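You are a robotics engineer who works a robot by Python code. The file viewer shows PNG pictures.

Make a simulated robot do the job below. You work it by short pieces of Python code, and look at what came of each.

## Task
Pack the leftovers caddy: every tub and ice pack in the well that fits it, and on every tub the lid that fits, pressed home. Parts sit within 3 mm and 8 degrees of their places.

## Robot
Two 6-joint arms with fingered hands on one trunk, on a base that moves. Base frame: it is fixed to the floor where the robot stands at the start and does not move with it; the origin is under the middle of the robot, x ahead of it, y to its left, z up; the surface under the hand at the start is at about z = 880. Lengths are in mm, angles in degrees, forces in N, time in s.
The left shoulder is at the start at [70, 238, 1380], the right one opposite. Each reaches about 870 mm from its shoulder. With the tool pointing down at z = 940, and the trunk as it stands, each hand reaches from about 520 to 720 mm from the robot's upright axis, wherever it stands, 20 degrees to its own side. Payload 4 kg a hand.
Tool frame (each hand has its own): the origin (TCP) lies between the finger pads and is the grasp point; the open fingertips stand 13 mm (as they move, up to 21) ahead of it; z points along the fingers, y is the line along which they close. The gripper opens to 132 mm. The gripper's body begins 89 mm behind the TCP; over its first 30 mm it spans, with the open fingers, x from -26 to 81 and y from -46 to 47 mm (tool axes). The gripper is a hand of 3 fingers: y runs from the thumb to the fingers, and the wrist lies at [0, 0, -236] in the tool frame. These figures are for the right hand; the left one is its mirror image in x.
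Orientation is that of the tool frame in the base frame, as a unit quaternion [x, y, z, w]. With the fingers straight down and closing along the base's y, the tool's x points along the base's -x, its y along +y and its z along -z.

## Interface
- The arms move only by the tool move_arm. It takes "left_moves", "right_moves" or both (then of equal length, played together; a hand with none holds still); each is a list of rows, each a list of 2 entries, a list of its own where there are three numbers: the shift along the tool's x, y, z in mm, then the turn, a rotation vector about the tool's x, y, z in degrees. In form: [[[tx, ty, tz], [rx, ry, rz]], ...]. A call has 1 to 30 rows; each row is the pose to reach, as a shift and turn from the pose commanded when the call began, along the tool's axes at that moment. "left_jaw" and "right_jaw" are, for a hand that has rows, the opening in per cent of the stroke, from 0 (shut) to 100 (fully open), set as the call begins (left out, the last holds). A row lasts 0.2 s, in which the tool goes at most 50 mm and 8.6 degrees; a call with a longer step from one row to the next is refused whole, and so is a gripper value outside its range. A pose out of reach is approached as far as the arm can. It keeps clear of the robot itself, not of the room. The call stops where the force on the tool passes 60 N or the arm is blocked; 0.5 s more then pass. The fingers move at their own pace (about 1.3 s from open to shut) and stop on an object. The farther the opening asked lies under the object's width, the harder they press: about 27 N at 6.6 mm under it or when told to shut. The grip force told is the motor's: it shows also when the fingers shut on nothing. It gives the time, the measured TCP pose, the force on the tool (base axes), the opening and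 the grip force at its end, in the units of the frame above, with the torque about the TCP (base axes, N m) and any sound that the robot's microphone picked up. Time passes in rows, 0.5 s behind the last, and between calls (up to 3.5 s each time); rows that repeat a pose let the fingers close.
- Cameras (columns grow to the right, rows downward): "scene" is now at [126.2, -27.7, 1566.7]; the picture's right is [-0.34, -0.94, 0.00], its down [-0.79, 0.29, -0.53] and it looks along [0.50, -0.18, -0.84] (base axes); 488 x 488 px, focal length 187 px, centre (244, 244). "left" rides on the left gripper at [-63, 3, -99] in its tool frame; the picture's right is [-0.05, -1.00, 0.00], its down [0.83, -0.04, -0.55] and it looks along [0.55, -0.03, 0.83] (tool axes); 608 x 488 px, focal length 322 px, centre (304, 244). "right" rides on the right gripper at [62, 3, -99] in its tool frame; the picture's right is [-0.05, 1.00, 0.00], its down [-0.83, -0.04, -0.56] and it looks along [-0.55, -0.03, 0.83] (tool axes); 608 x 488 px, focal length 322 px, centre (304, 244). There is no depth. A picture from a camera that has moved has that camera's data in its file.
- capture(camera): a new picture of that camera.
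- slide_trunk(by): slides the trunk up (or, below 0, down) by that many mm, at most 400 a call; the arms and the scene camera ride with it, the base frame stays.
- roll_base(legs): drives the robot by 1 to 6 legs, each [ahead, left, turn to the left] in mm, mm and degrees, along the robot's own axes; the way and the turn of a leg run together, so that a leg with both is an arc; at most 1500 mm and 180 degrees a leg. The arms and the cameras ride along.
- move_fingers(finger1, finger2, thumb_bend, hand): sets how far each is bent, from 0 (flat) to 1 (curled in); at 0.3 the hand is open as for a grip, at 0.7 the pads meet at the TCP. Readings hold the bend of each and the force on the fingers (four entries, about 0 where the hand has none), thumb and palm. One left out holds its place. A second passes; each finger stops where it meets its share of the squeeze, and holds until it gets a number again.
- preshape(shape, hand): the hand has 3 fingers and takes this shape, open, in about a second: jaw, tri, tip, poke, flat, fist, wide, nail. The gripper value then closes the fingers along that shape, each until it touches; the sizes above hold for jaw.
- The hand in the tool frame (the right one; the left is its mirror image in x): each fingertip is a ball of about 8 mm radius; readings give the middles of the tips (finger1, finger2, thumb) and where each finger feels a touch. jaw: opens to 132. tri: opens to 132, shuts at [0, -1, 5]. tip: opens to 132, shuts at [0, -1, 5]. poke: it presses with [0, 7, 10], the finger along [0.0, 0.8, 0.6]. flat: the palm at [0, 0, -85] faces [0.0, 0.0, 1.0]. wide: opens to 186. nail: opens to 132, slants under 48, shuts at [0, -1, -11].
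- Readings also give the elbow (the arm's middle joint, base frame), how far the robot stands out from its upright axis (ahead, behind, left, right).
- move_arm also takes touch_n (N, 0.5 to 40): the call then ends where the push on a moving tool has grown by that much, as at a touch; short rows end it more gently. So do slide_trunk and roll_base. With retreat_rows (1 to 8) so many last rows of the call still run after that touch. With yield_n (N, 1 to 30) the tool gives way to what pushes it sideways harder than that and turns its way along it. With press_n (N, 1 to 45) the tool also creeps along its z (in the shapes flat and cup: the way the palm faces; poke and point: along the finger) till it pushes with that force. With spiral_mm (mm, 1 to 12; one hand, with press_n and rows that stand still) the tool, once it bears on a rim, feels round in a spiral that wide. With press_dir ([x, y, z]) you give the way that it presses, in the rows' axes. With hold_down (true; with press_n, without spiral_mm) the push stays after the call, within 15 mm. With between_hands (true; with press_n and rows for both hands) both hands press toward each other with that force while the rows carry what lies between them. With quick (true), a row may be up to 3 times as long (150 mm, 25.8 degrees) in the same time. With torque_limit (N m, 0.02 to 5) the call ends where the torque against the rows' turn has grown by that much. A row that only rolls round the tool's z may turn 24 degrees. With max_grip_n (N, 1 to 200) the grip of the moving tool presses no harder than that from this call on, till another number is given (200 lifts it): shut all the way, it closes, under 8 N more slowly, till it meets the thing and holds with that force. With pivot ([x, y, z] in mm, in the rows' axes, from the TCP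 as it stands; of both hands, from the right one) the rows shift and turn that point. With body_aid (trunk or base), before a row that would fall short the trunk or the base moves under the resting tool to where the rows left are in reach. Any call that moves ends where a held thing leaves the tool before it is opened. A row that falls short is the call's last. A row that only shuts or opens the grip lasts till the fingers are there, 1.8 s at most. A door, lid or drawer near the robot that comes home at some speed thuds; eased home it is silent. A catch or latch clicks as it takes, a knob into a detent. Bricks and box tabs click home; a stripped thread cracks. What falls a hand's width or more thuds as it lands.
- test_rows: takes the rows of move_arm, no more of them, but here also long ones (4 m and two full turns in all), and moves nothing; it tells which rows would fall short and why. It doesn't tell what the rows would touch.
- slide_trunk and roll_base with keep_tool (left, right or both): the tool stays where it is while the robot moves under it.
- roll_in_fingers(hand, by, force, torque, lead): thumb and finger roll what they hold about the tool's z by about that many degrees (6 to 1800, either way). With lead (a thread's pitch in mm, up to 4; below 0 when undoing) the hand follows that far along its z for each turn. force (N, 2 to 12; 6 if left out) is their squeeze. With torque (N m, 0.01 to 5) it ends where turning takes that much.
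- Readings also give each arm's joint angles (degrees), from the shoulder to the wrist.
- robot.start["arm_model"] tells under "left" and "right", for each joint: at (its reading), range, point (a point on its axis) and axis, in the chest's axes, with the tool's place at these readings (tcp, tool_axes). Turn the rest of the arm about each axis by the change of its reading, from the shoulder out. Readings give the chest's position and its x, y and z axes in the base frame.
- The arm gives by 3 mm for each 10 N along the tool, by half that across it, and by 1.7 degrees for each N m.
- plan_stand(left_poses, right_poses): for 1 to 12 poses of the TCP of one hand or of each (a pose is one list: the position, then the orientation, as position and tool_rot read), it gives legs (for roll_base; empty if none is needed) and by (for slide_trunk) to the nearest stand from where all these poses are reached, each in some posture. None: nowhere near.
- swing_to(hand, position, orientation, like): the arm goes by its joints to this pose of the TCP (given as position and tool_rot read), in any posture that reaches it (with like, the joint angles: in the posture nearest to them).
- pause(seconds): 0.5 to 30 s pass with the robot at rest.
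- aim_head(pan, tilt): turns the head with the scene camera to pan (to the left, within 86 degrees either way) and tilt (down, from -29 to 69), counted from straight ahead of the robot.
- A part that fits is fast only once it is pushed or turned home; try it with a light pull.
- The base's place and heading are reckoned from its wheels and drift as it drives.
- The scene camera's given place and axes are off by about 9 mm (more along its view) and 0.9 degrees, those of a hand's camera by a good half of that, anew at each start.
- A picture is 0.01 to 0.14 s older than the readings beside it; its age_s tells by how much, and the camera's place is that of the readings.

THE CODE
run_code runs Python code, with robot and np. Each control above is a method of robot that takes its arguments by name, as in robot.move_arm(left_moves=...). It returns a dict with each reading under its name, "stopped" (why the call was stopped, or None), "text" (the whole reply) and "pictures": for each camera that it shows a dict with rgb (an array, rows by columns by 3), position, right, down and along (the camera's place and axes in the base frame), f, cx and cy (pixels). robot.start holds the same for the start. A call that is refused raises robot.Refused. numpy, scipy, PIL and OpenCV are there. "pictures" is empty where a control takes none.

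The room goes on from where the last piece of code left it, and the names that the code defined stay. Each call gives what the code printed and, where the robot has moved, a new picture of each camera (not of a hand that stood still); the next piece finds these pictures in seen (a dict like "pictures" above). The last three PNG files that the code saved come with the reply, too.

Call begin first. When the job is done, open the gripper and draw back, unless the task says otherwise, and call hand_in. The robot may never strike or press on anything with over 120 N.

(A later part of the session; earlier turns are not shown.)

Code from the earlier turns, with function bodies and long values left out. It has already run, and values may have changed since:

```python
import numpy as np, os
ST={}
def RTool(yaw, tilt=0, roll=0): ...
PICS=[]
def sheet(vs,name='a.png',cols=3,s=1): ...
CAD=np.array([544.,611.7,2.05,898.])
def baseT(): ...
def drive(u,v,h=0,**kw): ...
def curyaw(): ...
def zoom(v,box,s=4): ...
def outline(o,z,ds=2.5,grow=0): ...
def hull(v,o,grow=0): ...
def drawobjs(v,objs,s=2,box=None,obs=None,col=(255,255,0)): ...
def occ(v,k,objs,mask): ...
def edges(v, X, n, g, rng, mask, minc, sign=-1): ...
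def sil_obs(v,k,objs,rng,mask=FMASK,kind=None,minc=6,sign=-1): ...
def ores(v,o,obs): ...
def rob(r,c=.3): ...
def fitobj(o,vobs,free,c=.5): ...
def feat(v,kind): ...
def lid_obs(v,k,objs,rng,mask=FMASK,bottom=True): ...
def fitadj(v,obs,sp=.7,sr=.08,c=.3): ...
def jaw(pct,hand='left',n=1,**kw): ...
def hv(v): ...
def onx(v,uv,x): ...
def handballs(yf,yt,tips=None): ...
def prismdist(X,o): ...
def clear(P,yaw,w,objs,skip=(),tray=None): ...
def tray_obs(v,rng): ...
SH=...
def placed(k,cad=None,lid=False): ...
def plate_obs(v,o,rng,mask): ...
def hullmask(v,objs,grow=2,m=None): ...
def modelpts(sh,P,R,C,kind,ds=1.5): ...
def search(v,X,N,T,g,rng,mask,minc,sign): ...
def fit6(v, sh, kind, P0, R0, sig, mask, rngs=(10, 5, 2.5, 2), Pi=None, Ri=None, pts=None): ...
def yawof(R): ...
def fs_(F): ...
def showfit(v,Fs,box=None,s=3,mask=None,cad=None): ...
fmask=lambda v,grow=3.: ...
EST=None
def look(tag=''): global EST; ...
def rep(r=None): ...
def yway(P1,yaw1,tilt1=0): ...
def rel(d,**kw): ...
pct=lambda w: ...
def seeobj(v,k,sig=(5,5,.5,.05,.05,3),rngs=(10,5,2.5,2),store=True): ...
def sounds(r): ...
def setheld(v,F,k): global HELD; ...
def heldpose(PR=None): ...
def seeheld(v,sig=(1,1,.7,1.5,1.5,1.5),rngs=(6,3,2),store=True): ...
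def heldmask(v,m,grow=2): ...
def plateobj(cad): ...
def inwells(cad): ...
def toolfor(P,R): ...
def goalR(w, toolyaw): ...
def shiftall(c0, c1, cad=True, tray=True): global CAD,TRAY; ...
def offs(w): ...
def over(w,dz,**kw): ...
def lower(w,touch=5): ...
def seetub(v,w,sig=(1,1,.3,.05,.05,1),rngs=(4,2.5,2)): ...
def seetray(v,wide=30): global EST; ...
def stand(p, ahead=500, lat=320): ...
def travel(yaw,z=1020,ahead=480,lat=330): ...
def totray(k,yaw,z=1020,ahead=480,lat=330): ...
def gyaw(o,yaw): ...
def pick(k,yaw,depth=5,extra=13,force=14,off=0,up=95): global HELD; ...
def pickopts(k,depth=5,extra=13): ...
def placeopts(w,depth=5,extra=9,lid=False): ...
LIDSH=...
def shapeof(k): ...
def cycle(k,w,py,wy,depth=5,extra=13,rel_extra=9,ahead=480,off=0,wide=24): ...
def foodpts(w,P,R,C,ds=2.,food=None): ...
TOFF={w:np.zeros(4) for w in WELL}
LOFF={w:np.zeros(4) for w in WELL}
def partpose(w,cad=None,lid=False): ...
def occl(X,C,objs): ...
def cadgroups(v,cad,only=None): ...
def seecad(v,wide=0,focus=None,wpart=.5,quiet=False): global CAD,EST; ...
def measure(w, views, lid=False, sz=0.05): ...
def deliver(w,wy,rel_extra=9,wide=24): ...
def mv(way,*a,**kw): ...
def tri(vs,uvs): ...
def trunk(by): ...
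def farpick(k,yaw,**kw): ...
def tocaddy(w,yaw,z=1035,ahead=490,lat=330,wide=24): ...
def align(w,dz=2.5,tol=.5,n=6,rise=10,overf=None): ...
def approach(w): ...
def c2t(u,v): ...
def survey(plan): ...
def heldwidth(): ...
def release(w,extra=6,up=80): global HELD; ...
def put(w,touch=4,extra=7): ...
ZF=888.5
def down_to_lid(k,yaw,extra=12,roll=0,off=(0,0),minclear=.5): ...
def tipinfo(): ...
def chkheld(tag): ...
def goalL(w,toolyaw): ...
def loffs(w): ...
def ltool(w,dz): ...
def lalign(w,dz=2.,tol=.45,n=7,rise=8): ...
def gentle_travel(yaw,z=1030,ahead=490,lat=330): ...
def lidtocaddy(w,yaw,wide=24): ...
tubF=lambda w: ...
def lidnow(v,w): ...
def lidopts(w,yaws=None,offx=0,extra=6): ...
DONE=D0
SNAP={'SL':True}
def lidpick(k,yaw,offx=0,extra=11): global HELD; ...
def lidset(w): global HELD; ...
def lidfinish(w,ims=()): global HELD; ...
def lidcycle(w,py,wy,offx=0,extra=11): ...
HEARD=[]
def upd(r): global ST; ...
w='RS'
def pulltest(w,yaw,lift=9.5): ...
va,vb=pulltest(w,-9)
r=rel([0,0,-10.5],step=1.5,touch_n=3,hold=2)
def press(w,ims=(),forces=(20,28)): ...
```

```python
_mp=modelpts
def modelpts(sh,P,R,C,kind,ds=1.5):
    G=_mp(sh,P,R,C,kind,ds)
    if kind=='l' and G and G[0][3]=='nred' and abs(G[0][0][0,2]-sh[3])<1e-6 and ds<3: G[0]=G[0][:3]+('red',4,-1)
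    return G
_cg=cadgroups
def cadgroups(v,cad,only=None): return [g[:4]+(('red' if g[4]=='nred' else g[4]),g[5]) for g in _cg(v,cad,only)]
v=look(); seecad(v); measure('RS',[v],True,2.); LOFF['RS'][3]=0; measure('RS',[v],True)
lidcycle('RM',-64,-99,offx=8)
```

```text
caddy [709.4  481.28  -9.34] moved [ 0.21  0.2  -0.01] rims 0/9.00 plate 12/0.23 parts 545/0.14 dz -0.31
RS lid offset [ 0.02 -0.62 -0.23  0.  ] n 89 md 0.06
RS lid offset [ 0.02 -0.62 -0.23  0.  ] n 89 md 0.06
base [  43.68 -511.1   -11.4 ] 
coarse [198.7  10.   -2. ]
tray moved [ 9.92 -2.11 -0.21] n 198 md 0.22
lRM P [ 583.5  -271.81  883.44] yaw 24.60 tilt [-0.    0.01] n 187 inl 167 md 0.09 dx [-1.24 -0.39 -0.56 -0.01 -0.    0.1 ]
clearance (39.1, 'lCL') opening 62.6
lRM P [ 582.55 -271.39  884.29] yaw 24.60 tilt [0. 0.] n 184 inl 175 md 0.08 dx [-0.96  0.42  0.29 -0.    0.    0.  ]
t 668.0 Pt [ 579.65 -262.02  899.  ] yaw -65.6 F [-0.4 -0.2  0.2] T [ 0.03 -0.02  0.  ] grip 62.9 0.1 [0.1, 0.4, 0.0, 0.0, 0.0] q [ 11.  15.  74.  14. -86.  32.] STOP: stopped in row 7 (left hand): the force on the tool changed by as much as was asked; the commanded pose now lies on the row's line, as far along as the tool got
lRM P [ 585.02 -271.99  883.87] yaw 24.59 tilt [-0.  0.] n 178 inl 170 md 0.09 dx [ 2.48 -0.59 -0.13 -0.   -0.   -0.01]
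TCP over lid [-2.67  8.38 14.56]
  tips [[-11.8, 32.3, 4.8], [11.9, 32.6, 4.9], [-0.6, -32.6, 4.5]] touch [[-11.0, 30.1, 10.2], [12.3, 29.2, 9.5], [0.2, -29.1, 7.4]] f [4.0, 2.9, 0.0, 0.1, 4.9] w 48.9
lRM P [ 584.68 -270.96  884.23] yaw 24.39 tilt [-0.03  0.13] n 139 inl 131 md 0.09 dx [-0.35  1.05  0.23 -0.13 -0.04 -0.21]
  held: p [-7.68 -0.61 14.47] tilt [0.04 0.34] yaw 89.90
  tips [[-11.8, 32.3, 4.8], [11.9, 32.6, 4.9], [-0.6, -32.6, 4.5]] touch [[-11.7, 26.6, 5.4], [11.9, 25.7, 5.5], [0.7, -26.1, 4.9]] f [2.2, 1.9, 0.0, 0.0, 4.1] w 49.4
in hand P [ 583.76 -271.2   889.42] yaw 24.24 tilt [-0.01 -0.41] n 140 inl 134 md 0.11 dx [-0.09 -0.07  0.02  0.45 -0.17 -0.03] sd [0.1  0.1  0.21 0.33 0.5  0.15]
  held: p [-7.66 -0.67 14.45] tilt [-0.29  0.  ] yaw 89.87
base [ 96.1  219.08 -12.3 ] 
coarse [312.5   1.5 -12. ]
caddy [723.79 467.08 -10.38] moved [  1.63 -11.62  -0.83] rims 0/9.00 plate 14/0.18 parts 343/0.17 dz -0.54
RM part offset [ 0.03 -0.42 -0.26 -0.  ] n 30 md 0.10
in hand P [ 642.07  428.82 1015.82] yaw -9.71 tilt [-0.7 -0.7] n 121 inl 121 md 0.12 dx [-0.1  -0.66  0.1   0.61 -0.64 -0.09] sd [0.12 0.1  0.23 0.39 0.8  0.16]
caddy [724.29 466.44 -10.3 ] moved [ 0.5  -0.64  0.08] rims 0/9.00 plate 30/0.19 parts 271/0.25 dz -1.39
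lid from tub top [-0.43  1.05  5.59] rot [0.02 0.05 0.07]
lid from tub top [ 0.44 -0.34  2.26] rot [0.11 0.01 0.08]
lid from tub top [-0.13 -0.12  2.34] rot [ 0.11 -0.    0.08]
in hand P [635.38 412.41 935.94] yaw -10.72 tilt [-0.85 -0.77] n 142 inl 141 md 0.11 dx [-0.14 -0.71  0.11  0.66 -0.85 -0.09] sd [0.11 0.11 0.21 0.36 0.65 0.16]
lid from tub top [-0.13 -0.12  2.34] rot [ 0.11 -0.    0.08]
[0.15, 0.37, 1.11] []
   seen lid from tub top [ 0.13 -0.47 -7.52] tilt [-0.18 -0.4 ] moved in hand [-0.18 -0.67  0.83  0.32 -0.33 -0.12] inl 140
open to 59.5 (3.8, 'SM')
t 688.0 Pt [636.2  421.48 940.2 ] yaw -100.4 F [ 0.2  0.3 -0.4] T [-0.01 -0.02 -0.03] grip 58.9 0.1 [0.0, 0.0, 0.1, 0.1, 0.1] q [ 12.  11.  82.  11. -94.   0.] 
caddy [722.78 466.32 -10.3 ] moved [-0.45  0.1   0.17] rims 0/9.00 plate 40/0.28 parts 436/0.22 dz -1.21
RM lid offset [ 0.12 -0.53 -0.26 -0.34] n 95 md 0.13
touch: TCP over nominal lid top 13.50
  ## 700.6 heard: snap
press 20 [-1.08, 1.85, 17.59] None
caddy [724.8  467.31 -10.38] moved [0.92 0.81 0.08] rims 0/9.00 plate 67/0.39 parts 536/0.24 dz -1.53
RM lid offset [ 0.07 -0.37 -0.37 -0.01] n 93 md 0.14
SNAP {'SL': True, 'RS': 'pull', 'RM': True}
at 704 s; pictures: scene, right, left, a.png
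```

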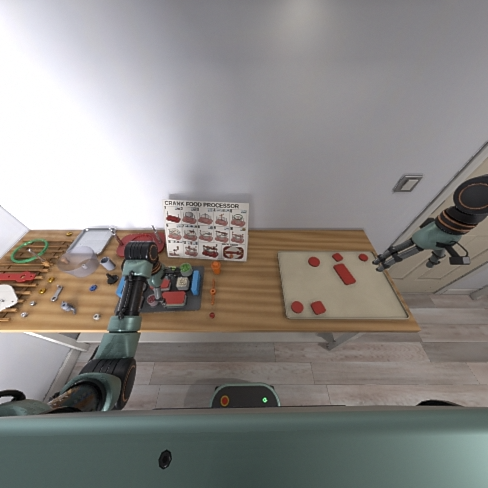

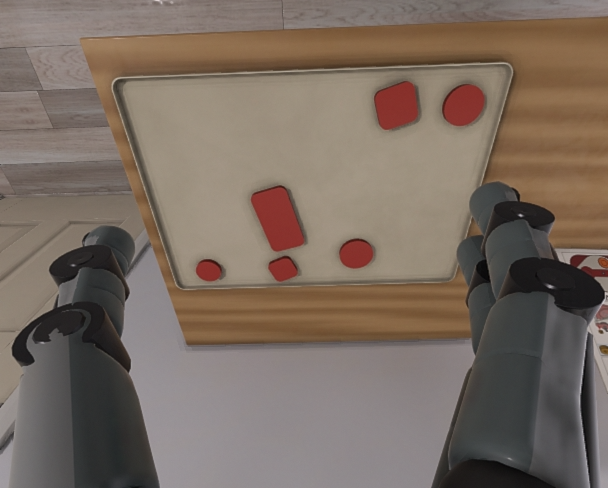

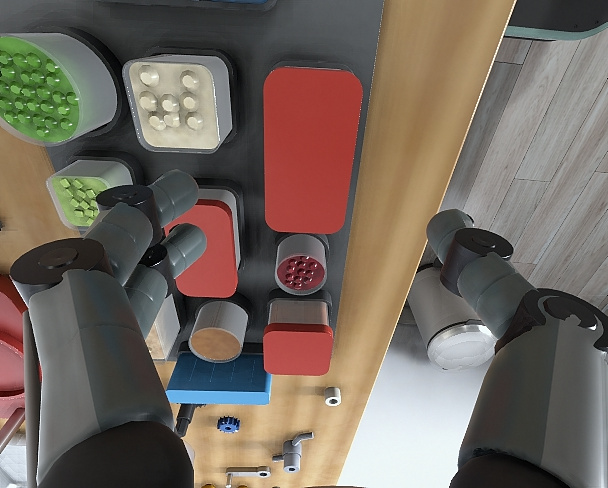

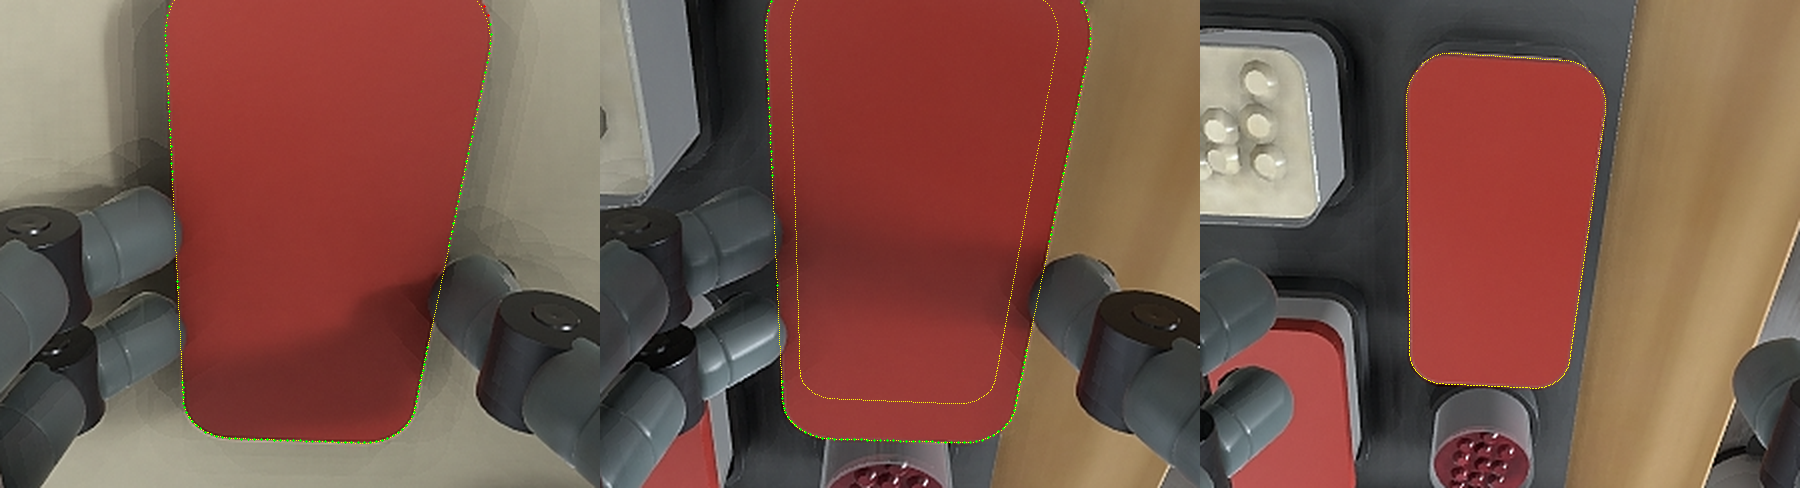

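```python
_ltc=lidtocaddy
def lidtocaddy(w,yaw,wide=24):
    v=_ltc(w,yaw,wide); F=seeheld(PICS[-1],sig=(1,1,.4,.4,.4,1.5)); return v
print(pickopts('lSM',-4.6,11),lidopts('SM'))
lidcycle('SM',5,-10)
```

```text
[(-176, 52, 20.2, 'lCM'), (-86, 52, -3.1, 'rim'), (4, 52, 11.4, 'rim')] [(-280, 52, -0.5, 'RM'), (-190, 52, -3.0, 'IR'), (-100, 52, -2.2, 'CL'), (-10, 52, 2.9, 'IR'), (80, 52, -0.5, 'RM')]
base [ -71.54 -434.05  -12.2 ] 
coarse [93.5 12.  -2. ]
tray moved [11.03 -1.18 -0.45] n 92 md 0.37
lSM P [ 473.98 -205.91  883.66] yaw 3.75 tilt [-0.  0.] n 154 inl 151 md 0.10 dx [ 0.98  0.73 -0.34 -0.   -0.    0.63]
clearance (11.9, 'rim') opening 60.8
lSM P [ 473.13 -206.06  883.88] yaw 3.65 tilt [0. 0.] n 156 inl 155 md 0.08 dx [-0.85 -0.15 -0.12 -0.    0.   -0.1 ]
t 716.5 Pt [ 472.05 -204.12  898.8 ] yaw 3.8 F [-0.6  0.8  0.1] T [ 0.    0.01 -0.02] grip 63.5 0.0 [0.0, 0.1, 0.0, 0.0, 0.0] q [ 12.  14.  73.  14. -86. 102.] STOP: stopped in row 6 (left hand): the force on the tool changed by as much as was asked; the commanded pose now lies on the row's line, as far along as the tool got
lSM P [ 473.65 -206.44  884.04] yaw 3.68 tilt [0. 0.] n 157 inl 154 md 0.09 dx [ 0.52 -0.37  0.04 -0.    0.    0.03]
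TCP over lid [-0.49  0.89 14.84]
  tips [[-12.7, 33.2, 5.3], [12.3, 33.2, 5.0], [0.6, -34.2, 3.1]] touch [[-10.0, 31.5, 14.6], [12.1, 28.4, 9.7], [0.8, -27.7, 6.0]] f [4.1, 2.3, 0.0, 0.0, 1.9] w 49.3
lSM P [ 473.91 -206.92  883.44] yaw 3.45 tilt [-0.05 -0.01] n 119 inl 114 md 0.11 dx [ 0.25 -0.48 -0.56  0.01 -0.05 -0.23]
  held: p [-0.09 -1.2  14.41] tilt [-0.26  0.15] yaw -0.32
  tips [[-12.7, 33.2, 5.3], [12.3, 33.2, 5.0], [0.5, -32.9, 4.1]] touch [[-11.0, 25.9, 4.4], [11.8, 27.4, 4.7], [-0.4, -25.6, 4.6]] f [2.6, 2.0, 0.0, 0.0, 4.3] w 48.7
in hand P [ 473.1  -206.27  890.71] yaw 3.26 tilt [ 0.23 -0.01] n 114 inl 108 md 0.13 dx [-0.05  0.79  0.16  0.21  0.12 -0.12] sd [0.14 0.16 0.32 0.53 0.41 0.44]
  held: p [-0.07 -0.37 14.25] tilt [-0.36 -0.06] yaw -0.44
base [184.53 165.86 -12.7 ] 
coarse [361.4   1.5  -7.5]
caddy [744.18 456.49 -11.06] moved [ 3.03 -7.61 -0.24] rims 0/9.00 plate 13/0.16 parts 359/0.15 dz -1.20
SM part offset [ 0.57  0.44  0.14 -0.01] n 29 md 0.40
in hand P [ 733.89  382.01 1014.25] yaw -11.38 tilt [0.43 0.35] n 56 inl 53 md 0.27 dx [ 0.25  0.06  0.1  -0.54  0.19 -0.67] sd [0.23 0.21 0.55 1.22 1.01 0.58]
caddy [744.86 457.82 -11.23] moved [ 0.68  1.33 -0.17] rims 0/9.00 plate 19/2.23 parts 206/0.16 dz -0.72
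lid from tub top [-0.18 -1.23  6.57] rot [ 0.15 -0.1   0.21]
in hand P [724.26 364.7  940.1 ] yaw -10.77 tilt [-0.11 -0.23] n 114 inl 107 md 0.13 dx [ 0.02 -0.05  0.04  0.08 -0.01  0.06] sd [0.15 0.15 0.28 0.36 0.3  0.41]
  held: p [-0.1  -0.41 14.21] tilt [-0.36 -0.14] yaw -0.38
lid from tub top [ 0.2  -0.05  2.5 ] rot [-0.26  0.03 -0.23]
in hand P [723.68 365.26 936.01] yaw -11.46 tilt [-0.03 -0.02] n 116 inl 108 md 0.13 dx [ 0.01 -0.04  0.03  0.29 -0.06 -0.11] sd [0.2  0.18 0.41 0.74 0.5  0.46]
lid from tub top [ 0.2  -0.05  2.5 ] rot [-0.26  0.03 -0.23]
[-0.76, -0.21, 0.39] []
   seen lid from tub top [-0.28  0.23 -7.79] tilt [-0.11  0.14] moved in hand [-0.12 -0.17  0.32  0.17 -0.11 -0.08] inl 110
open to 59.1 (3.4, 'IR')
t 734.0 Pt [722.74 366.62 941.1 ] yaw -10.8 F [ 0.6 -0.7  0. ] T [-0.02  0.    0.03] grip 58.6 0.1 [0.1, 0.0, 0.0, 0.0, 0.0] q [ 11.  12.  83.  12. -94.  91.] 
caddy [743.78 456.81 -11.16] moved [ 0.42  0.36 -0.03] rims 0/9.00 plate 20/1.81 parts 316/0.15 dz -0.52
SM lid offset [ 0.26  0.62  0.34 -0.69] n 71 md 0.07
  ## 743.1 heard: snap
touch: TCP over nominal lid top 13.67
press 20 [-1.98, 2.92, 18.11] None
caddy [744.06 456.59 -11.18] moved [ 0.04 -1.04 -0.07] rims 0/9.00 plate 25/0.77 parts 426/0.18 dz -1.95
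SM lid offset [ 0.41  0.37  0.24 -0.01] n 71 md 0.21
SNAP {'SL': True, 'RS': 'pull', 'RM': True, 'SM': True}
at 748 s; pictures: scene, right, left, a.png
```

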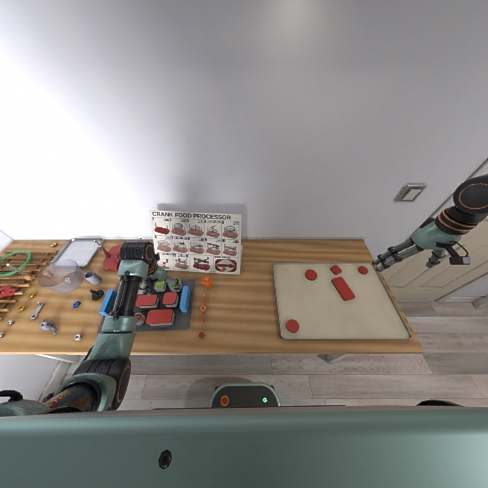

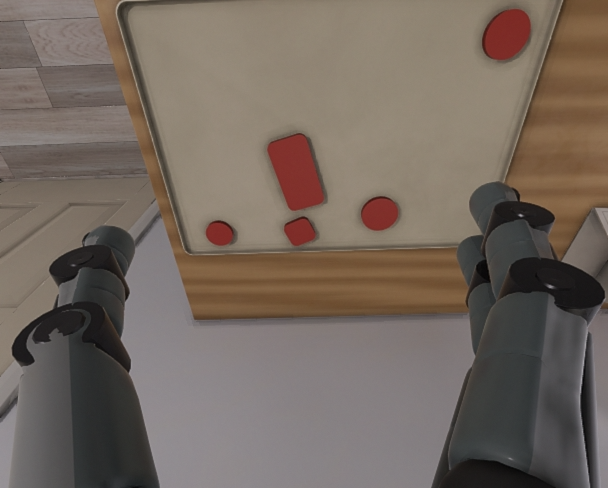

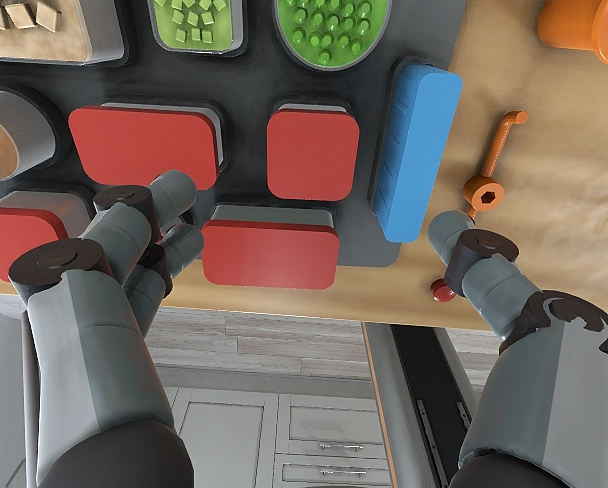

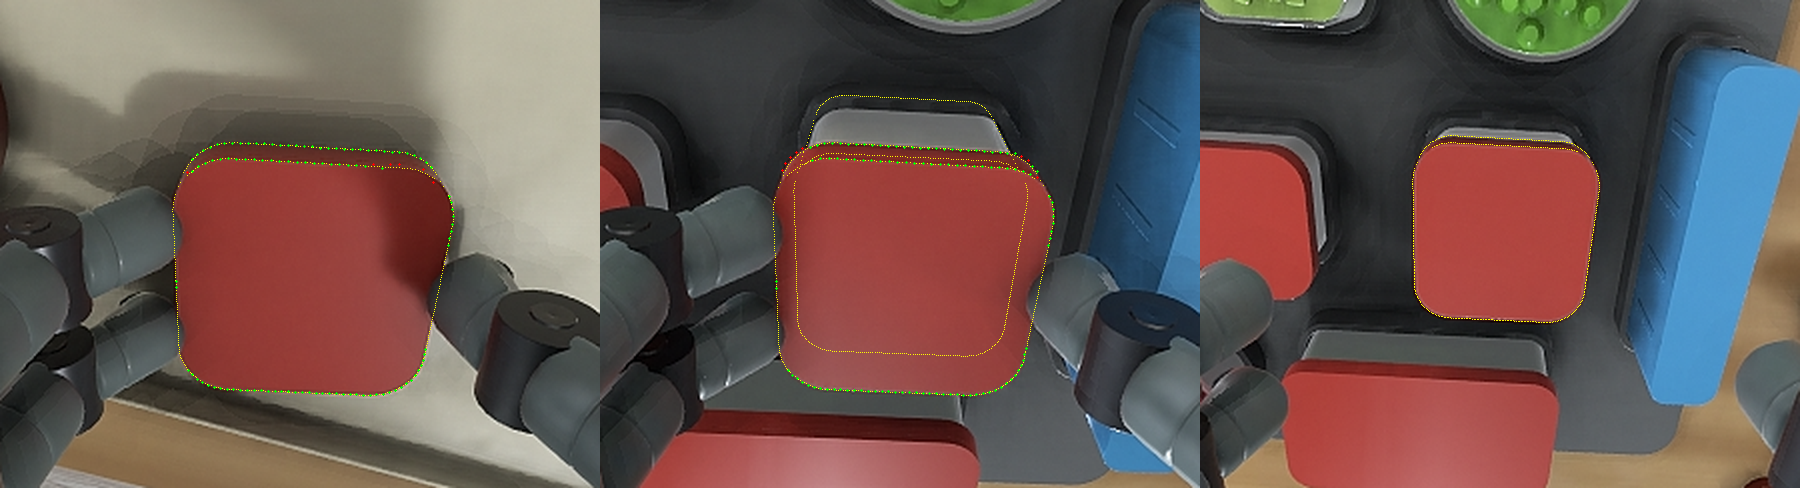

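```python
print([o for o in pickopts('lCS',-4.6,11) if o[2]>8],[o for o in lidopts('CS') if o[2]>3])
lidcycle('CS',-10,57)
```

```text
[(-225, 45, 9.0, 'rim'), (-210, 45, 11.4, 'rim'), (-195, 45, 12.7, 'rim'), (-15, 45, 15.2, 'rim'), (0, 45, 17.1, 'rim'), (15, 45, 9.7, 'rim')] [(-60, 45, 3.5, 'SL'), (45, 45, 6.8, 'SL'), (60, 45, 8.3, 'RS'), (75, 45, 6.6, 'RS')]
base [  23.17 -747.5   -13.7 ] 
coarse [52.2 16.  -2. ]
tray moved [14.09 -1.68 -0.07] n 48 md 0.26
tray moved [-1.2   0.56 -0.12] n 88 md 0.45
lCS P [ 673.3  -580.95  884.28] yaw -13.24 tilt [ 0. -0.] n 110 inl 104 md 0.15 dx [0.72 1.6  0.28 0.   0.   0.  ]
clearance (18.2, 'rim') opening 53.6
lCS P [ 674.12 -581.64  883.65] yaw -13.24 tilt [-0.  0.] n 118 inl 114 md 0.12 dx [ 0.82 -0.69 -0.35 -0.   -0.   -0.  ]
t 761.1 Pt [ 672.99 -578.72  897.3 ] yaw -10.1 F [-0.5 -0.3 -0.1] T [-0.04  0.    0.02] grip 56.0 0.0 [0.4, 0.0, 0.0, 0.0, 0.1] q [ 35.   8.  49.   7. -85.  88.] STOP: stopped in row 6 (left hand): the force on the tool changed by as much as was asked; the commanded pose now lies on the row's line, as far along as the tool got
lCS P [ 673.18 -581.18  884.06] yaw -13.24 tilt [0. 0.] n 119 inl 117 md 0.09 dx [-0.94  0.46  0.06 -0.    0.   -0.  ]
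TCP over lid [-0.02  1.57 13.94]
  tips [[-11.6, 29.4, 4.9], [12.3, 29.4, 4.4], [-0.2, -26.9, 4.1]] touch [[-10.1, 25.6, 7.8], [9.5, 25.2, 8.4], [-0.7, -25.0, 9.8]] f [2.7, 2.5, 0.1, 0.0, 6.9] w 38.6
lCS P [ 673.59 -578.98  884.08] yaw -13.24 tilt [ 0.03 -0.01] n 83 inl 82 md 0.07 dx [0.41 2.21 0.08 0.01 0.03 0.  ]
  held: p [-0.33  1.37 14.38] tilt [-0.07  0.21] yaw -3.22
  tips [[-11.6, 29.4, 4.9], [12.3, 29.4, 4.4], [-0.2, -26.9, 4.1]] touch [[-10.2, 23.4, 4.6], [9.3, 22.9, 5.6], [0.1, -20.1, 4.4]] f [2.4, 2.3, 0.0, 0.0, 4.6] w 37.8
in hand P [ 673.71 -579.44  890.33] yaw -13.18 tilt [-0.08 -0.06] n 82 inl 82 md 0.11 dx [ 0.2  -0.   -0.04  0.09 -0.29 -0.  ] sd [0.19 0.17 0.37 0.58 0.49 0.01]
  held: p [-0.58  1.42 14.42] tilt [0.2  0.06] yaw -3.22
base [130.13 294.15 -14.1 ] 
coarse [369.  -9.   0.]
caddy [751.88 453.83 -12.36] moved [-8.55 -1.15 -1.  ] rims 0/9.00 plate 42/0.88 parts 387/0.24 dz 0.04
CS part offset [-0.37 -0.66  0.    0.01] n 32 md 0.17
in hand P [ 681.34  496.87 1015.68] yaw 53.54 tilt [0.33 0.15] n 48 inl 38 md 0.18 dx [ 0.3   0.21  0.12 -0.25  0.33 -0.  ] sd [0.24 0.25 0.52 1.29 1.29 0.01]
Traceback (most recent call last):
  File "code76", line 3, in <module>
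    lidcycle('CS',-10,57)
    ~~~~~~~~^^^^^^^^^^^^^
  File "code69", line 48, in lidcycle
    lidpick('l'+w,py,offx,extra); im0=HELD['im']; lidtocaddy(w,wy); im=lidset(w); lidfinish(w,[im0,im])
                                                  ~~~~~~~~~~^^^^^^
  File "code75", line 4, in lidtocaddy
    v=_ltc(w,yaw,wide); F=seeheld(PICS[-1],sig=(1,1,.4,.4,.4,1.5)); return v
  File "code64", line 33, in lidtocaddy
    if F['inl']<50 or np.abs(F['x'][:3]).max()>1.2: raise RuntimeError('lid moved in hand')
                                                    ^^^^^^^^^^^^^^^^^^^^^^^^^^^^^^^^^^^^^^^
RuntimeError: lid moved in hand
at 777 s; pictures: scene, right, left, a.png
```

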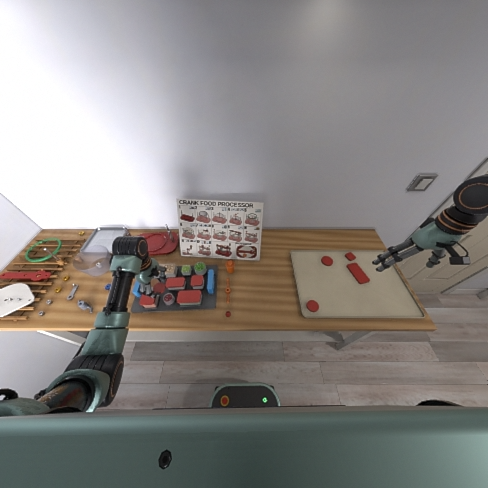

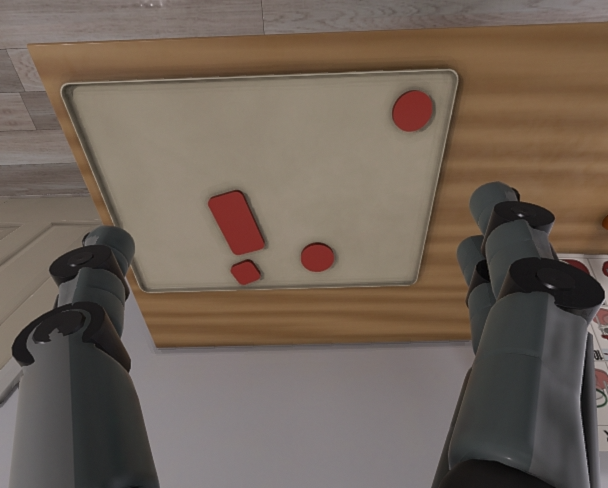

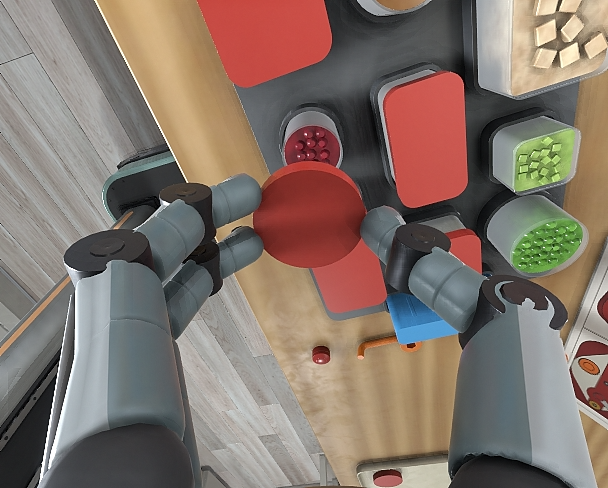

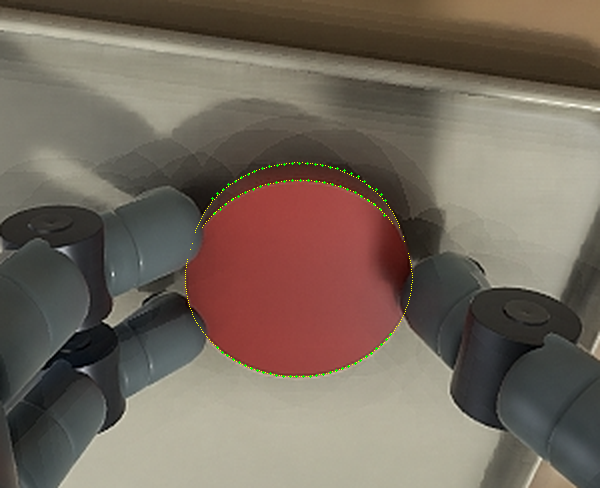

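```python
def lidtocaddy(w,yaw,wide=24):
    gentle_travel(yaw); drive(*stand(placed(w),490,330))
    if ST['stopped']: raise RuntimeError('stopped')
    v=look(); c0=CAD.copy(); seecad(v,wide); shiftall(c0[:3],CAD[:3],cad=False)
    if v['good']<100: showfit(v,[],(0,0,608,488),1,v['cmask'],CAD).save('a.png'); raise RuntimeError('few points')
    t0=TOFF[w].copy(); measure(w,[v]); TOFF[w]=(t0+TOFF[w])/2; F=seeheld(v,store=False)
    if F['inl']<25 or np.abs(F['x'][:3]).max()>1.4: raise RuntimeError('lid moved in hand')
    lidhover(w)
def lidhover(w):
    mv([ltool(w,25),ltool(w,6)],step=15,hold=2,show=False); v2=look(); seecad(v2); loffs(w); F=seeheld(v2,sig=(.7,.7,.3,.4,.4,1.5))
w='CS'; lidhover(w); im=lidset(w); lidfinish(w,[im])
```

```text
caddy [753.34 452.5  -12.48] moved [ 1.45 -1.33 -0.11] rims 0/9.00 plate 11/0.17 parts 219/0.15 dz -1.50
lid from tub top [-0.5   1.02  5.9 ] rot [0.02 0.04 0.02]
in hand P [682.95 491.61 935.32] yaw 53.57 tilt [ 0.03 -0.11] n 77 inl 72 md 0.19 dx [ 0.06  0.06 -0.09  0.09 -0.01 -0.  ] sd [0.18 0.15 0.25 0.35 0.38 0.01]
  held: p [-0.67  1.41 14.5 ] tilt [0.29 0.02] yaw -3.22
lid from tub top [-0.4   0.46  2.15] rot [0.16 0.14 0.07]
lid from tub top [-0.02  0.26  2.18] rot [0.17 0.14 0.07]
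in hand P [682.62 491.3  931.61] yaw 53.62 tilt [ 0.4  -0.46] n 79 inl 77 md 0.13 dx [ 0.04 -0.05 -0.09  0.29  0.26  0.  ] sd [0.21 0.21 0.47 0.72 0.99 0.01]
lid from tub top [-0.02  0.26  2.18] rot [0.17 0.14 0.07]
[-0.62, 0.2, 0.92] []
   seen lid from tub top [ 0.67 -0.03 -8.15] tilt [0.17 0.64] moved in hand [-0.08 -0.14  0.03 -0.77  0.21  0.  ] inl 83
open to 53.5 (6.0, 'RS')
t 786.2 Pt [684.55 492.86 937.8 ] yaw 56.8 F [-0.9  0.8 -0.4] T [-0.02  0.02 -0.01] grip 52.4 0.1 [0.1, 0.0, 0.0, 0.1, 0.1] q [ 14.  12.  79.  12. -93. 158.] 
caddy [753.97 455.79 -12.42] moved [ 0.99  2.63 -0.04] rims 0/9.00 plate 24/0.20 parts 348/0.32 dz -1.96
CS lid offset [ 0.36 -0.29  0.   -0.32] n 44 md 0.07
  ## 793.6 heard: snap
touch: TCP over nominal lid top 12.71
press 20 [-1.26, 3.08, 17.66] None
caddy [753.28 454.09 -12.36] moved [0.35 0.33 0.02] rims 0/9.00 plate 40/0.47 parts 474/0.25 dz -1.05
CS lid offset [ 0.48 -0.14  0.    0.  ] n 45 md 0.03
SNAP {'SL': True, 'RS': 'pull', 'RM': True, 'SM': True, 'CS': True}
at 799 s; pictures: scene, left, a.png
```

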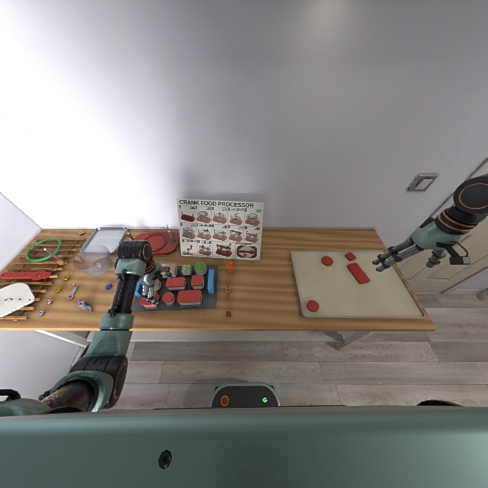

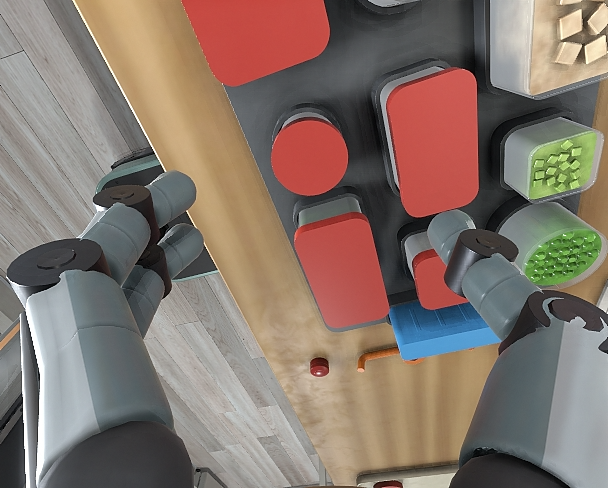

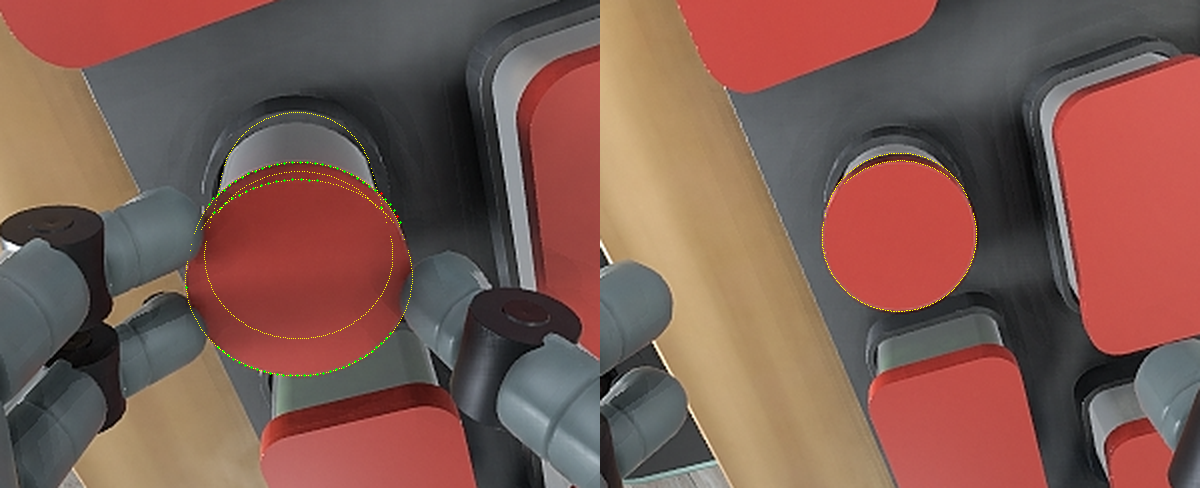

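```python
print(pickopts('lSS',-4.6,11),lidopts('SS'))
lidcycle('SS',8,-102)
```

```text
[(-172, 45, 0.4, 'rim'), (-82, 45, -11.8, 'rim'), (8, 45, 11.5, 'rim')] [(-282, 45, 4.2, 'RS'), (-192, 45, -6.1, 'CL'), (-102, 45, 9.1, 'RS'), (-12, 45, -3.1, 'CL'), (78, 45, 4.2, 'RS')]
base [  54.81 -602.08  -14.4 ] 
coarse [79. 16. -2.]
tray moved [15.51 -0.74 -0.02] n 79 md 0.09
tray moved [-0.41  0.51 -0.13] n 141 md 0.23
lSS P [ 698.74 -448.56  883.53] yaw 8.39 tilt [-0. -0.] n 134 inl 131 md 0.13 dx [-0.85  1.18 -0.47  0.   -0.    0.5 ]
clearance (12.8, 'rim') opening 55.7
lSS P [ 698.14 -449.59  884.74] yaw 8.23 tilt [0. 0.] n 138 inl 137 md 0.17 dx [-0.6  -1.03  0.74 -0.    0.   -0.16]
t 812.6 Pt [ 696.96 -448.78  899.9 ] yaw 8.1 F [-0.5 -0.   1.8] T [ 0.04 -0.   -0.01] grip 55.4 0.1 [0.6, 0.9, 0.0, 0.0, 0.0] q [ 33.   8.  52.   6. -86. 108.] STOP: stopped in row 7 (left hand): the force on the tool changed by as much as was asked; the commanded pose now lies on the row's line, as far along as the tool got
lSS P [ 699.5  -450.57  884.18] yaw 8.21 tilt [0. 0.] n 138 inl 136 md 0.12 dx [ 1.37 -0.98  0.18 -0.    0.   -0.02]
TCP over lid [-0.08  0.54 14.44]
  tips [[-12.4, 30.9, 4.6], [11.9, 30.9, 5.2], [-0.7, -27.7, 4.3]] touch [[-10.0, 27.9, 9.6], [12.1, 28.2, 11.6], [0.4, -22.9, 6.9]] f [3.7, 4.6, 0.0, 0.1, 3.8] w 41.9
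lSS P [ 697.6  -448.8   883.34] yaw 8.69 tilt [-0.04 -0.01] n 101 inl 99 md 0.16 dx [-1.91  1.77 -0.66  0.01 -0.04  0.48]
  held: p [-0.    0.43 13.69] tilt [-0.02  0.02] yaw 0.51
  tips [[-12.4, 30.9, 4.6], [11.7, 29.9, 4.6], [-0.7, -27.7, 4.3]] touch [[-12.3, 23.8, 4.4], [10.8, 23.5, 4.1], [0.6, -21.1, 4.1]] f [1.6, 2.0, 0.0, 0.0, 3.5] w 41.0
in hand P [ 698.29 -448.45  891.  ] yaw 8.89 tilt [-0.26  0.26] n 99 inl 99 md 0.11 dx [ 0.07  0.03 -0.22  0.04 -0.32  0.13] sd [0.16 0.16 0.34 0.56 0.44 0.58]
  held: p [-0.13  0.45 13.9 ] tilt [0.31 0.03] yaw 0.64
base [274.18 225.72 -14.9 ] 
coarse [455.7   0.   -6. ]
caddy [770.59 447.65 -13.18] moved [-0.23 -5.92 -0.67] rims 0/9.00 plate 65/0.28 parts 451/0.25 dz -0.20
SS part offset [-0.12 -0.23  0.31 -0.01] n 60 md 0.30
in hand P [ 833.77  420.69 1015.1 ] yaw -101.31 tilt [0.06 0.69] n 94 inl 90 md 0.18 dx [-0.31 -0.08  0.06 -0.62 -0.01  0.24] sd [0.22 0.22 0.45 0.59 0.92 0.69]
caddy [770.21 447.71 -13.24] moved [-0.39  0.06 -0.07] rims 0/9.00 plate 55/0.12 parts 380/0.31 dz -0.55
lid from tub top [-0.68 -1.36  6.49] rot [-0.02 -0.06 -0.3 ]
in hand P [828.94 400.39 935.85] yaw -102.94 tilt [-0.1   0.19] n 101 inl 96 md 0.21 dx [-0.28  0.09 -0.13 -0.17 -0.03  0.25] sd [0.16 0.14 0.25 0.32 0.37 0.58]
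  held: p [-0.14  0.17 14.03] tilt [ 0.47 -0.04] yaw 0.89
lid from tub top [0.88 0.34 2.04] rot [-0.17 -0.09 -0.04]
lid from tub top [-0.04  0.37  2.01] rot [-0.02  0.23  0.24]
in hand P [830.49 402.18 931.35] yaw -102.75 tilt [-0.1   0.19] n 101 inl 96 md 0.15 dx [-0.03  0.07 -0.15 -0.17 -0.33 -0.08] sd [0.17 0.22 0.44 0.56 0.84 0.64]
lid from tub top [-0.04  0.37  2.01] rot [-0.02  0.23  0.24]
[-0.36, 0.03, 2.48] []
   seen lid from tub top [ 0.17  0.2  -6.5 ] tilt [ 0.03 -0.36] moved in hand [-0.12  0.16  0.97  0.4  -0.07 -0.18] inl 91
open to 51.5 (8.8, 'RS')
  ## 838.0 heard: snap
t 838.0 Pt [828.87 402.13 934.4 ] yaw -103.5 F [-1.  -0.4 -0.2] T [-0.    0.01 -0.01] grip 50.8 0.1 [0.0, 0.0, 0.0, 0.0, 0.1] q [ 13.  11.  79.  10. -93.  -1.] 
  >> heard: snap
caddy [769.92 447.83 -13.19] moved [-1.51  0.71  0.1 ] rims 0/9.00 plate 59/0.18 parts 486/0.22 dz -0.37
SS lid offset [-0.08 -0.3   0.33  0.79] n 58 md 0.07
touch: TCP over nominal lid top 13.68
press 20 [-1.06, 1.97, 17.44] None
press 28 [-2.12, 2.76, 27.06] None
caddy [769.98 448.15 -13.25] moved [ 1.11  1.1  -0.08] rims 0/9.00 plate 80/0.17 parts 602/0.26 dz -1.81
SS lid offset [0.01 0.06 0.38 0.01] n 58 md 0.18
SNAP {'SL': True, 'RS': 'pull', 'RM': True, 'SM': True, 'CS': True}
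at 853 s; pictures: scene, right, left, a.png
```

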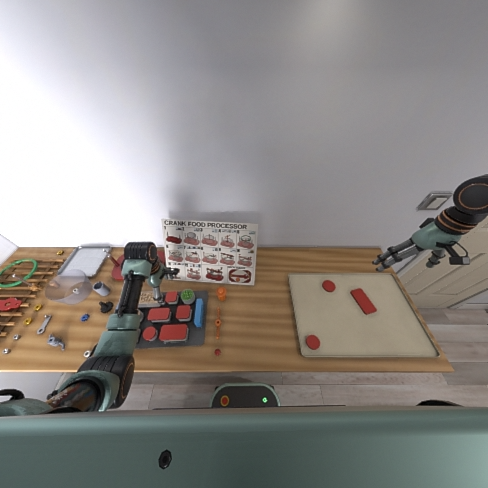

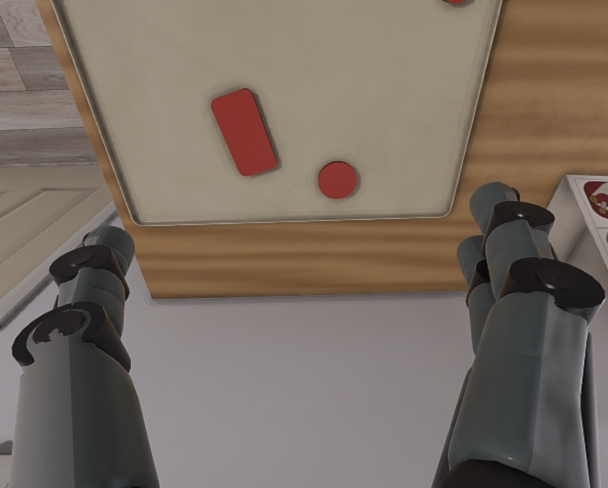

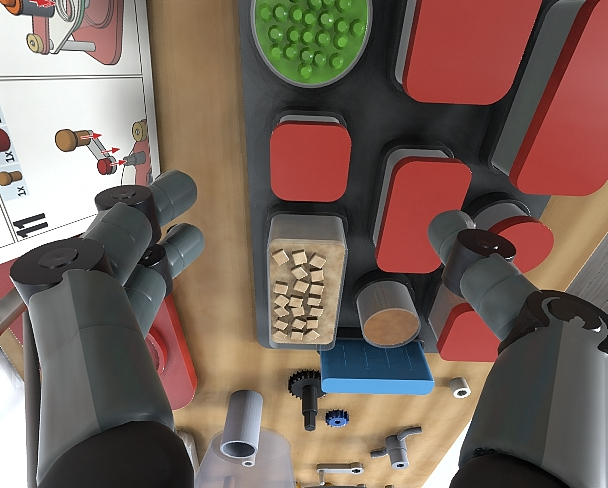

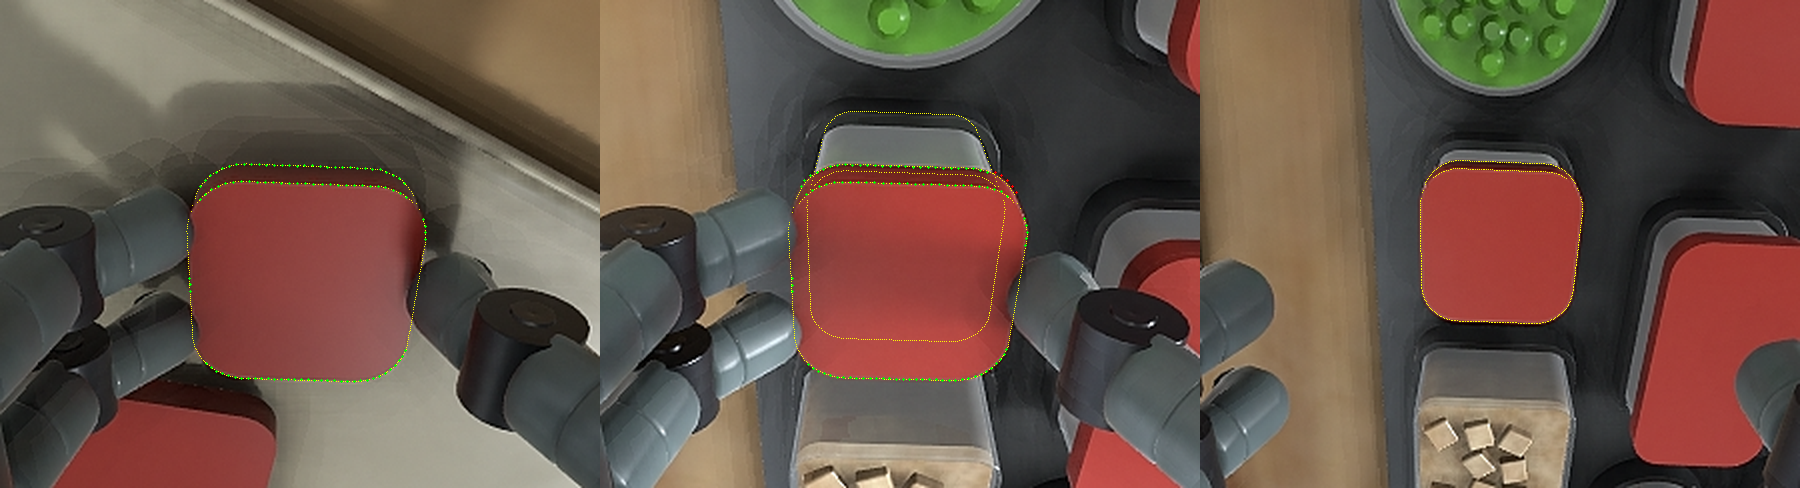

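```python
SNAP['SS']=True
po=[o for o in pickopts('lCM',-4.6,11) if o[2]>1]; wo=[o for o in lidopts('CM') if o[2]>3]; print(po,wo)
pb=max(po,key=lambda o:o[2]); wb=max(wo,key=lambda o:o[2]); print(pb,wb)
lidcycle('CM',pb[0],wb[0])
```

```text
[(-225, 52, 5.5, 'rim'), (-210, 52, 1.9, 'rim'), (-180, 52, 2.4, 'rim'), (-165, 52, 6.5, 'rim'), (-150, 52, 7.7, 'rim'), (-135, 52, 1.8, 'rim'), (-75, 52, 2.7, 'rim'), (-60, 52, 2.7, 'rim')] [(-225, 52, 4.7, 'SL'), (-210, 52, 6.6, 'IL'), (-195, 52, 4.9, 'IL'), (-180, 52, 5.9, 'IL'), (-165, 52, 5.8, 'RL')]
(-150, 52, 7.7, 'rim') (-210, 52, 6.6, 'IL')
base [ -48.89 -327.02  -15.4 ] 
coarse [45.  6.  2.]
tray moved [6.15 1.81 0.14] n 44 md 0.19
lCM P [ 508.46 -122.8   883.94] yaw -14.92 tilt [-0. -0.] n 127 inl 123 md 0.08 dx [-0.27  0.75 -0.06  0.   -0.   -0.  ]
clearance (7.9, 'rim') opening 63.4
lCM P [ 507.39 -123.03  883.64] yaw -14.92 tilt [ 0. -0.] n 130 inl 127 md 0.11 dx [-1.07 -0.23 -0.36  0.    0.   -0.  ]
t 863.3 Pt [ 507.01 -121.92  898.  ] yaw -150.0 F [0.9 0.6 1. ] T [-0.03 -0.   -0.04] grip 63.2 0.0 [0.1, 0.1, 0.0, 0.1, 0.0] q [ 13.  14.  72.  14. -85. -49.] STOP: stopped in row 5 (left hand): the force on the tool changed by as much as was asked; the commanded pose now lies on the row's line, as far along as the tool got
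lCM P [ 508.21 -123.88  883.61] yaw -14.92 tilt [-0. -0.] n 131 inl 129 md 0.12 dx [ 0.82 -0.85 -0.39  0.   -0.   -0.  ]
TCP over lid [ 1.43 -0.65 14.68]
  tips [[-12.3, 31.4, 4.8], [11.9, 31.4, 4.7], [0.5, -32.6, 4.0]] touch [[-10.2, 26.9, 8.0], [11.0, 29.8, 12.1], [-0.4, -33.8, 10.7]] f [1.6, 3.0, 0.0, 0.0, 6.4] w 46.4
lCM P [ 508.71 -123.54  883.44] yaw -14.92 tilt [0.   0.01] n 101 inl 98 md 0.13 dx [ 0.5   0.35 -0.56 -0.01  0.    0.  ]
  held: p [-0.24 -0.32 14.42] tilt [-0.01  0.38] yaw 135.19
  tips [[-12.3, 31.4, 4.8], [11.9, 31.4, 4.7], [0.0, -32.5, 4.2]] touch [[-8.3, 24.7, 4.8], [9.1, 24.8, 4.4], [-0.3, -24.7, 5.2]] f [2.2, 2.2, 0.1, 0.1, 4.4] w 47.0
in hand P [ 508.64 -122.38  890.83] yaw -14.87 tilt [-0.09 -0.11] n 100 inl 94 md 0.08 dx [ 0.2  -0.05  0.05 -0.01 -0.13 -0.  ] sd [0.15 0.16 0.34 0.53 0.49 0.01]
  held: p [-0.08 -0.17 14.38] tilt [-0.12  0.31] yaw 135.19
base [229.61 362.34 -15.7 ] 
coarse [338.4  -4.5  -9. ]
caddy [769.63 441.96 -13.63] moved [-5.1  -8.64 -0.52] rims 0/9.00 plate 7/0.11 parts 320/0.15 dz -1.32
CM part offset [ 0.36 -0.11 -0.   -0.01] n 36 md 0.06
in hand P [ 795.37  547.22 1013.07] yaw -74.88 tilt [ 0.65 -0.12] n 72 inl 71 md 0.20 dx [-0.07  0.18  0.12 -0.45  0.52  0.  ] sd [0.22 0.24 0.5  1.02 0.94 0.01]
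caddy [769.19 441.35 -13.85] moved [-0.44 -0.61 -0.22] rims 0/9.00 plate 4/0.11 parts 241/0.11 dz -0.65
lid from tub top [-0.89 -0.29  6.19] rot [ 0.08 -0.1   0.03]
in hand P [788.58 541.15 939.66] yaw -74.95 tilt [-0.01 -0.07] n 74 inl 69 md 0.14 dx [ 0.01 -0.03 -0.02 -0.01  0.09  0.  ] sd [0.17 0.16 0.24 0.38 0.36 0.01]
  held: p [-0.07 -0.13 14.4 ] tilt [-0.04  0.26] yaw 135.19
lid from tub top [ 0.31 -0.62  3.22] rot [-0.01 -0.03 -0.02]
lid from tub top [0.81 0.57 2.11] rot [-0.01 -0.05 -0.01]
lid from tub top [-0.11  0.04  1.72] rot [-0.08 -0.   -0.  ]
in hand P [790.9  541.67 935.29] yaw -74.98 tilt [0.47 0.29] n 73 inl 69 md 0.11 dx [ 0.05  0.03  0.07 -0.22  0.47 -0.  ] sd [0.23 0.21 0.5  0.97 0.92 0.01]
lid from tub top [-0.11  0.04  1.72] rot [-0.08 -0.   -0.  ]
[-0.25, -0.12, 0.62] []
   seen lid from tub top [ 0.58  0.26 -8.13] tilt [-0.56  0.31] moved in hand [ 0.23 -0.06 -0.08 -0.28 -0.51 -0.  ] inl 98
open to 58.1 (6.1, 'IL')
t 885.6 Pt [789.4  543.71 941.  ] yaw -210.2 F [-0.1  0.2 -0.4] T [-0.01  0.    0.02] grip 57.3 0.0 [0.1, 0.0, 0.0, 0.1, 0.0] q [  12.   13.   81.   13.  -94. -106.] 
caddy [769.72 441.78 -13.84] moved [ 0.27 -0.33  0.06] rims 0/9.00 plate 6/0.65 parts 333/0.16 dz -0.34
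CM lid offset [ 0.5   0.04 -0.   -0.45] n 54 md 0.07
  ## 895.5 heard: snap
touch: TCP over nominal lid top 13.53
press 20 [-1.67, 3.79, 17.83] None
caddy [769.14 441.48 -13.82] moved [-0.82  0.26  0.04] rims 0/9.00 plate 25/0.83 parts 445/0.18 dz -1.29
CM lid offset [ 0.27 -0.03 -0.   -0.  ] n 52 md 0.15
SNAP {'SL': True, 'RS': 'pull', 'RM': True, 'SM': True, 'CS': True, 'SS': True, 'CM': True}
at 902 s; pictures: scene, right, left, a.png
```

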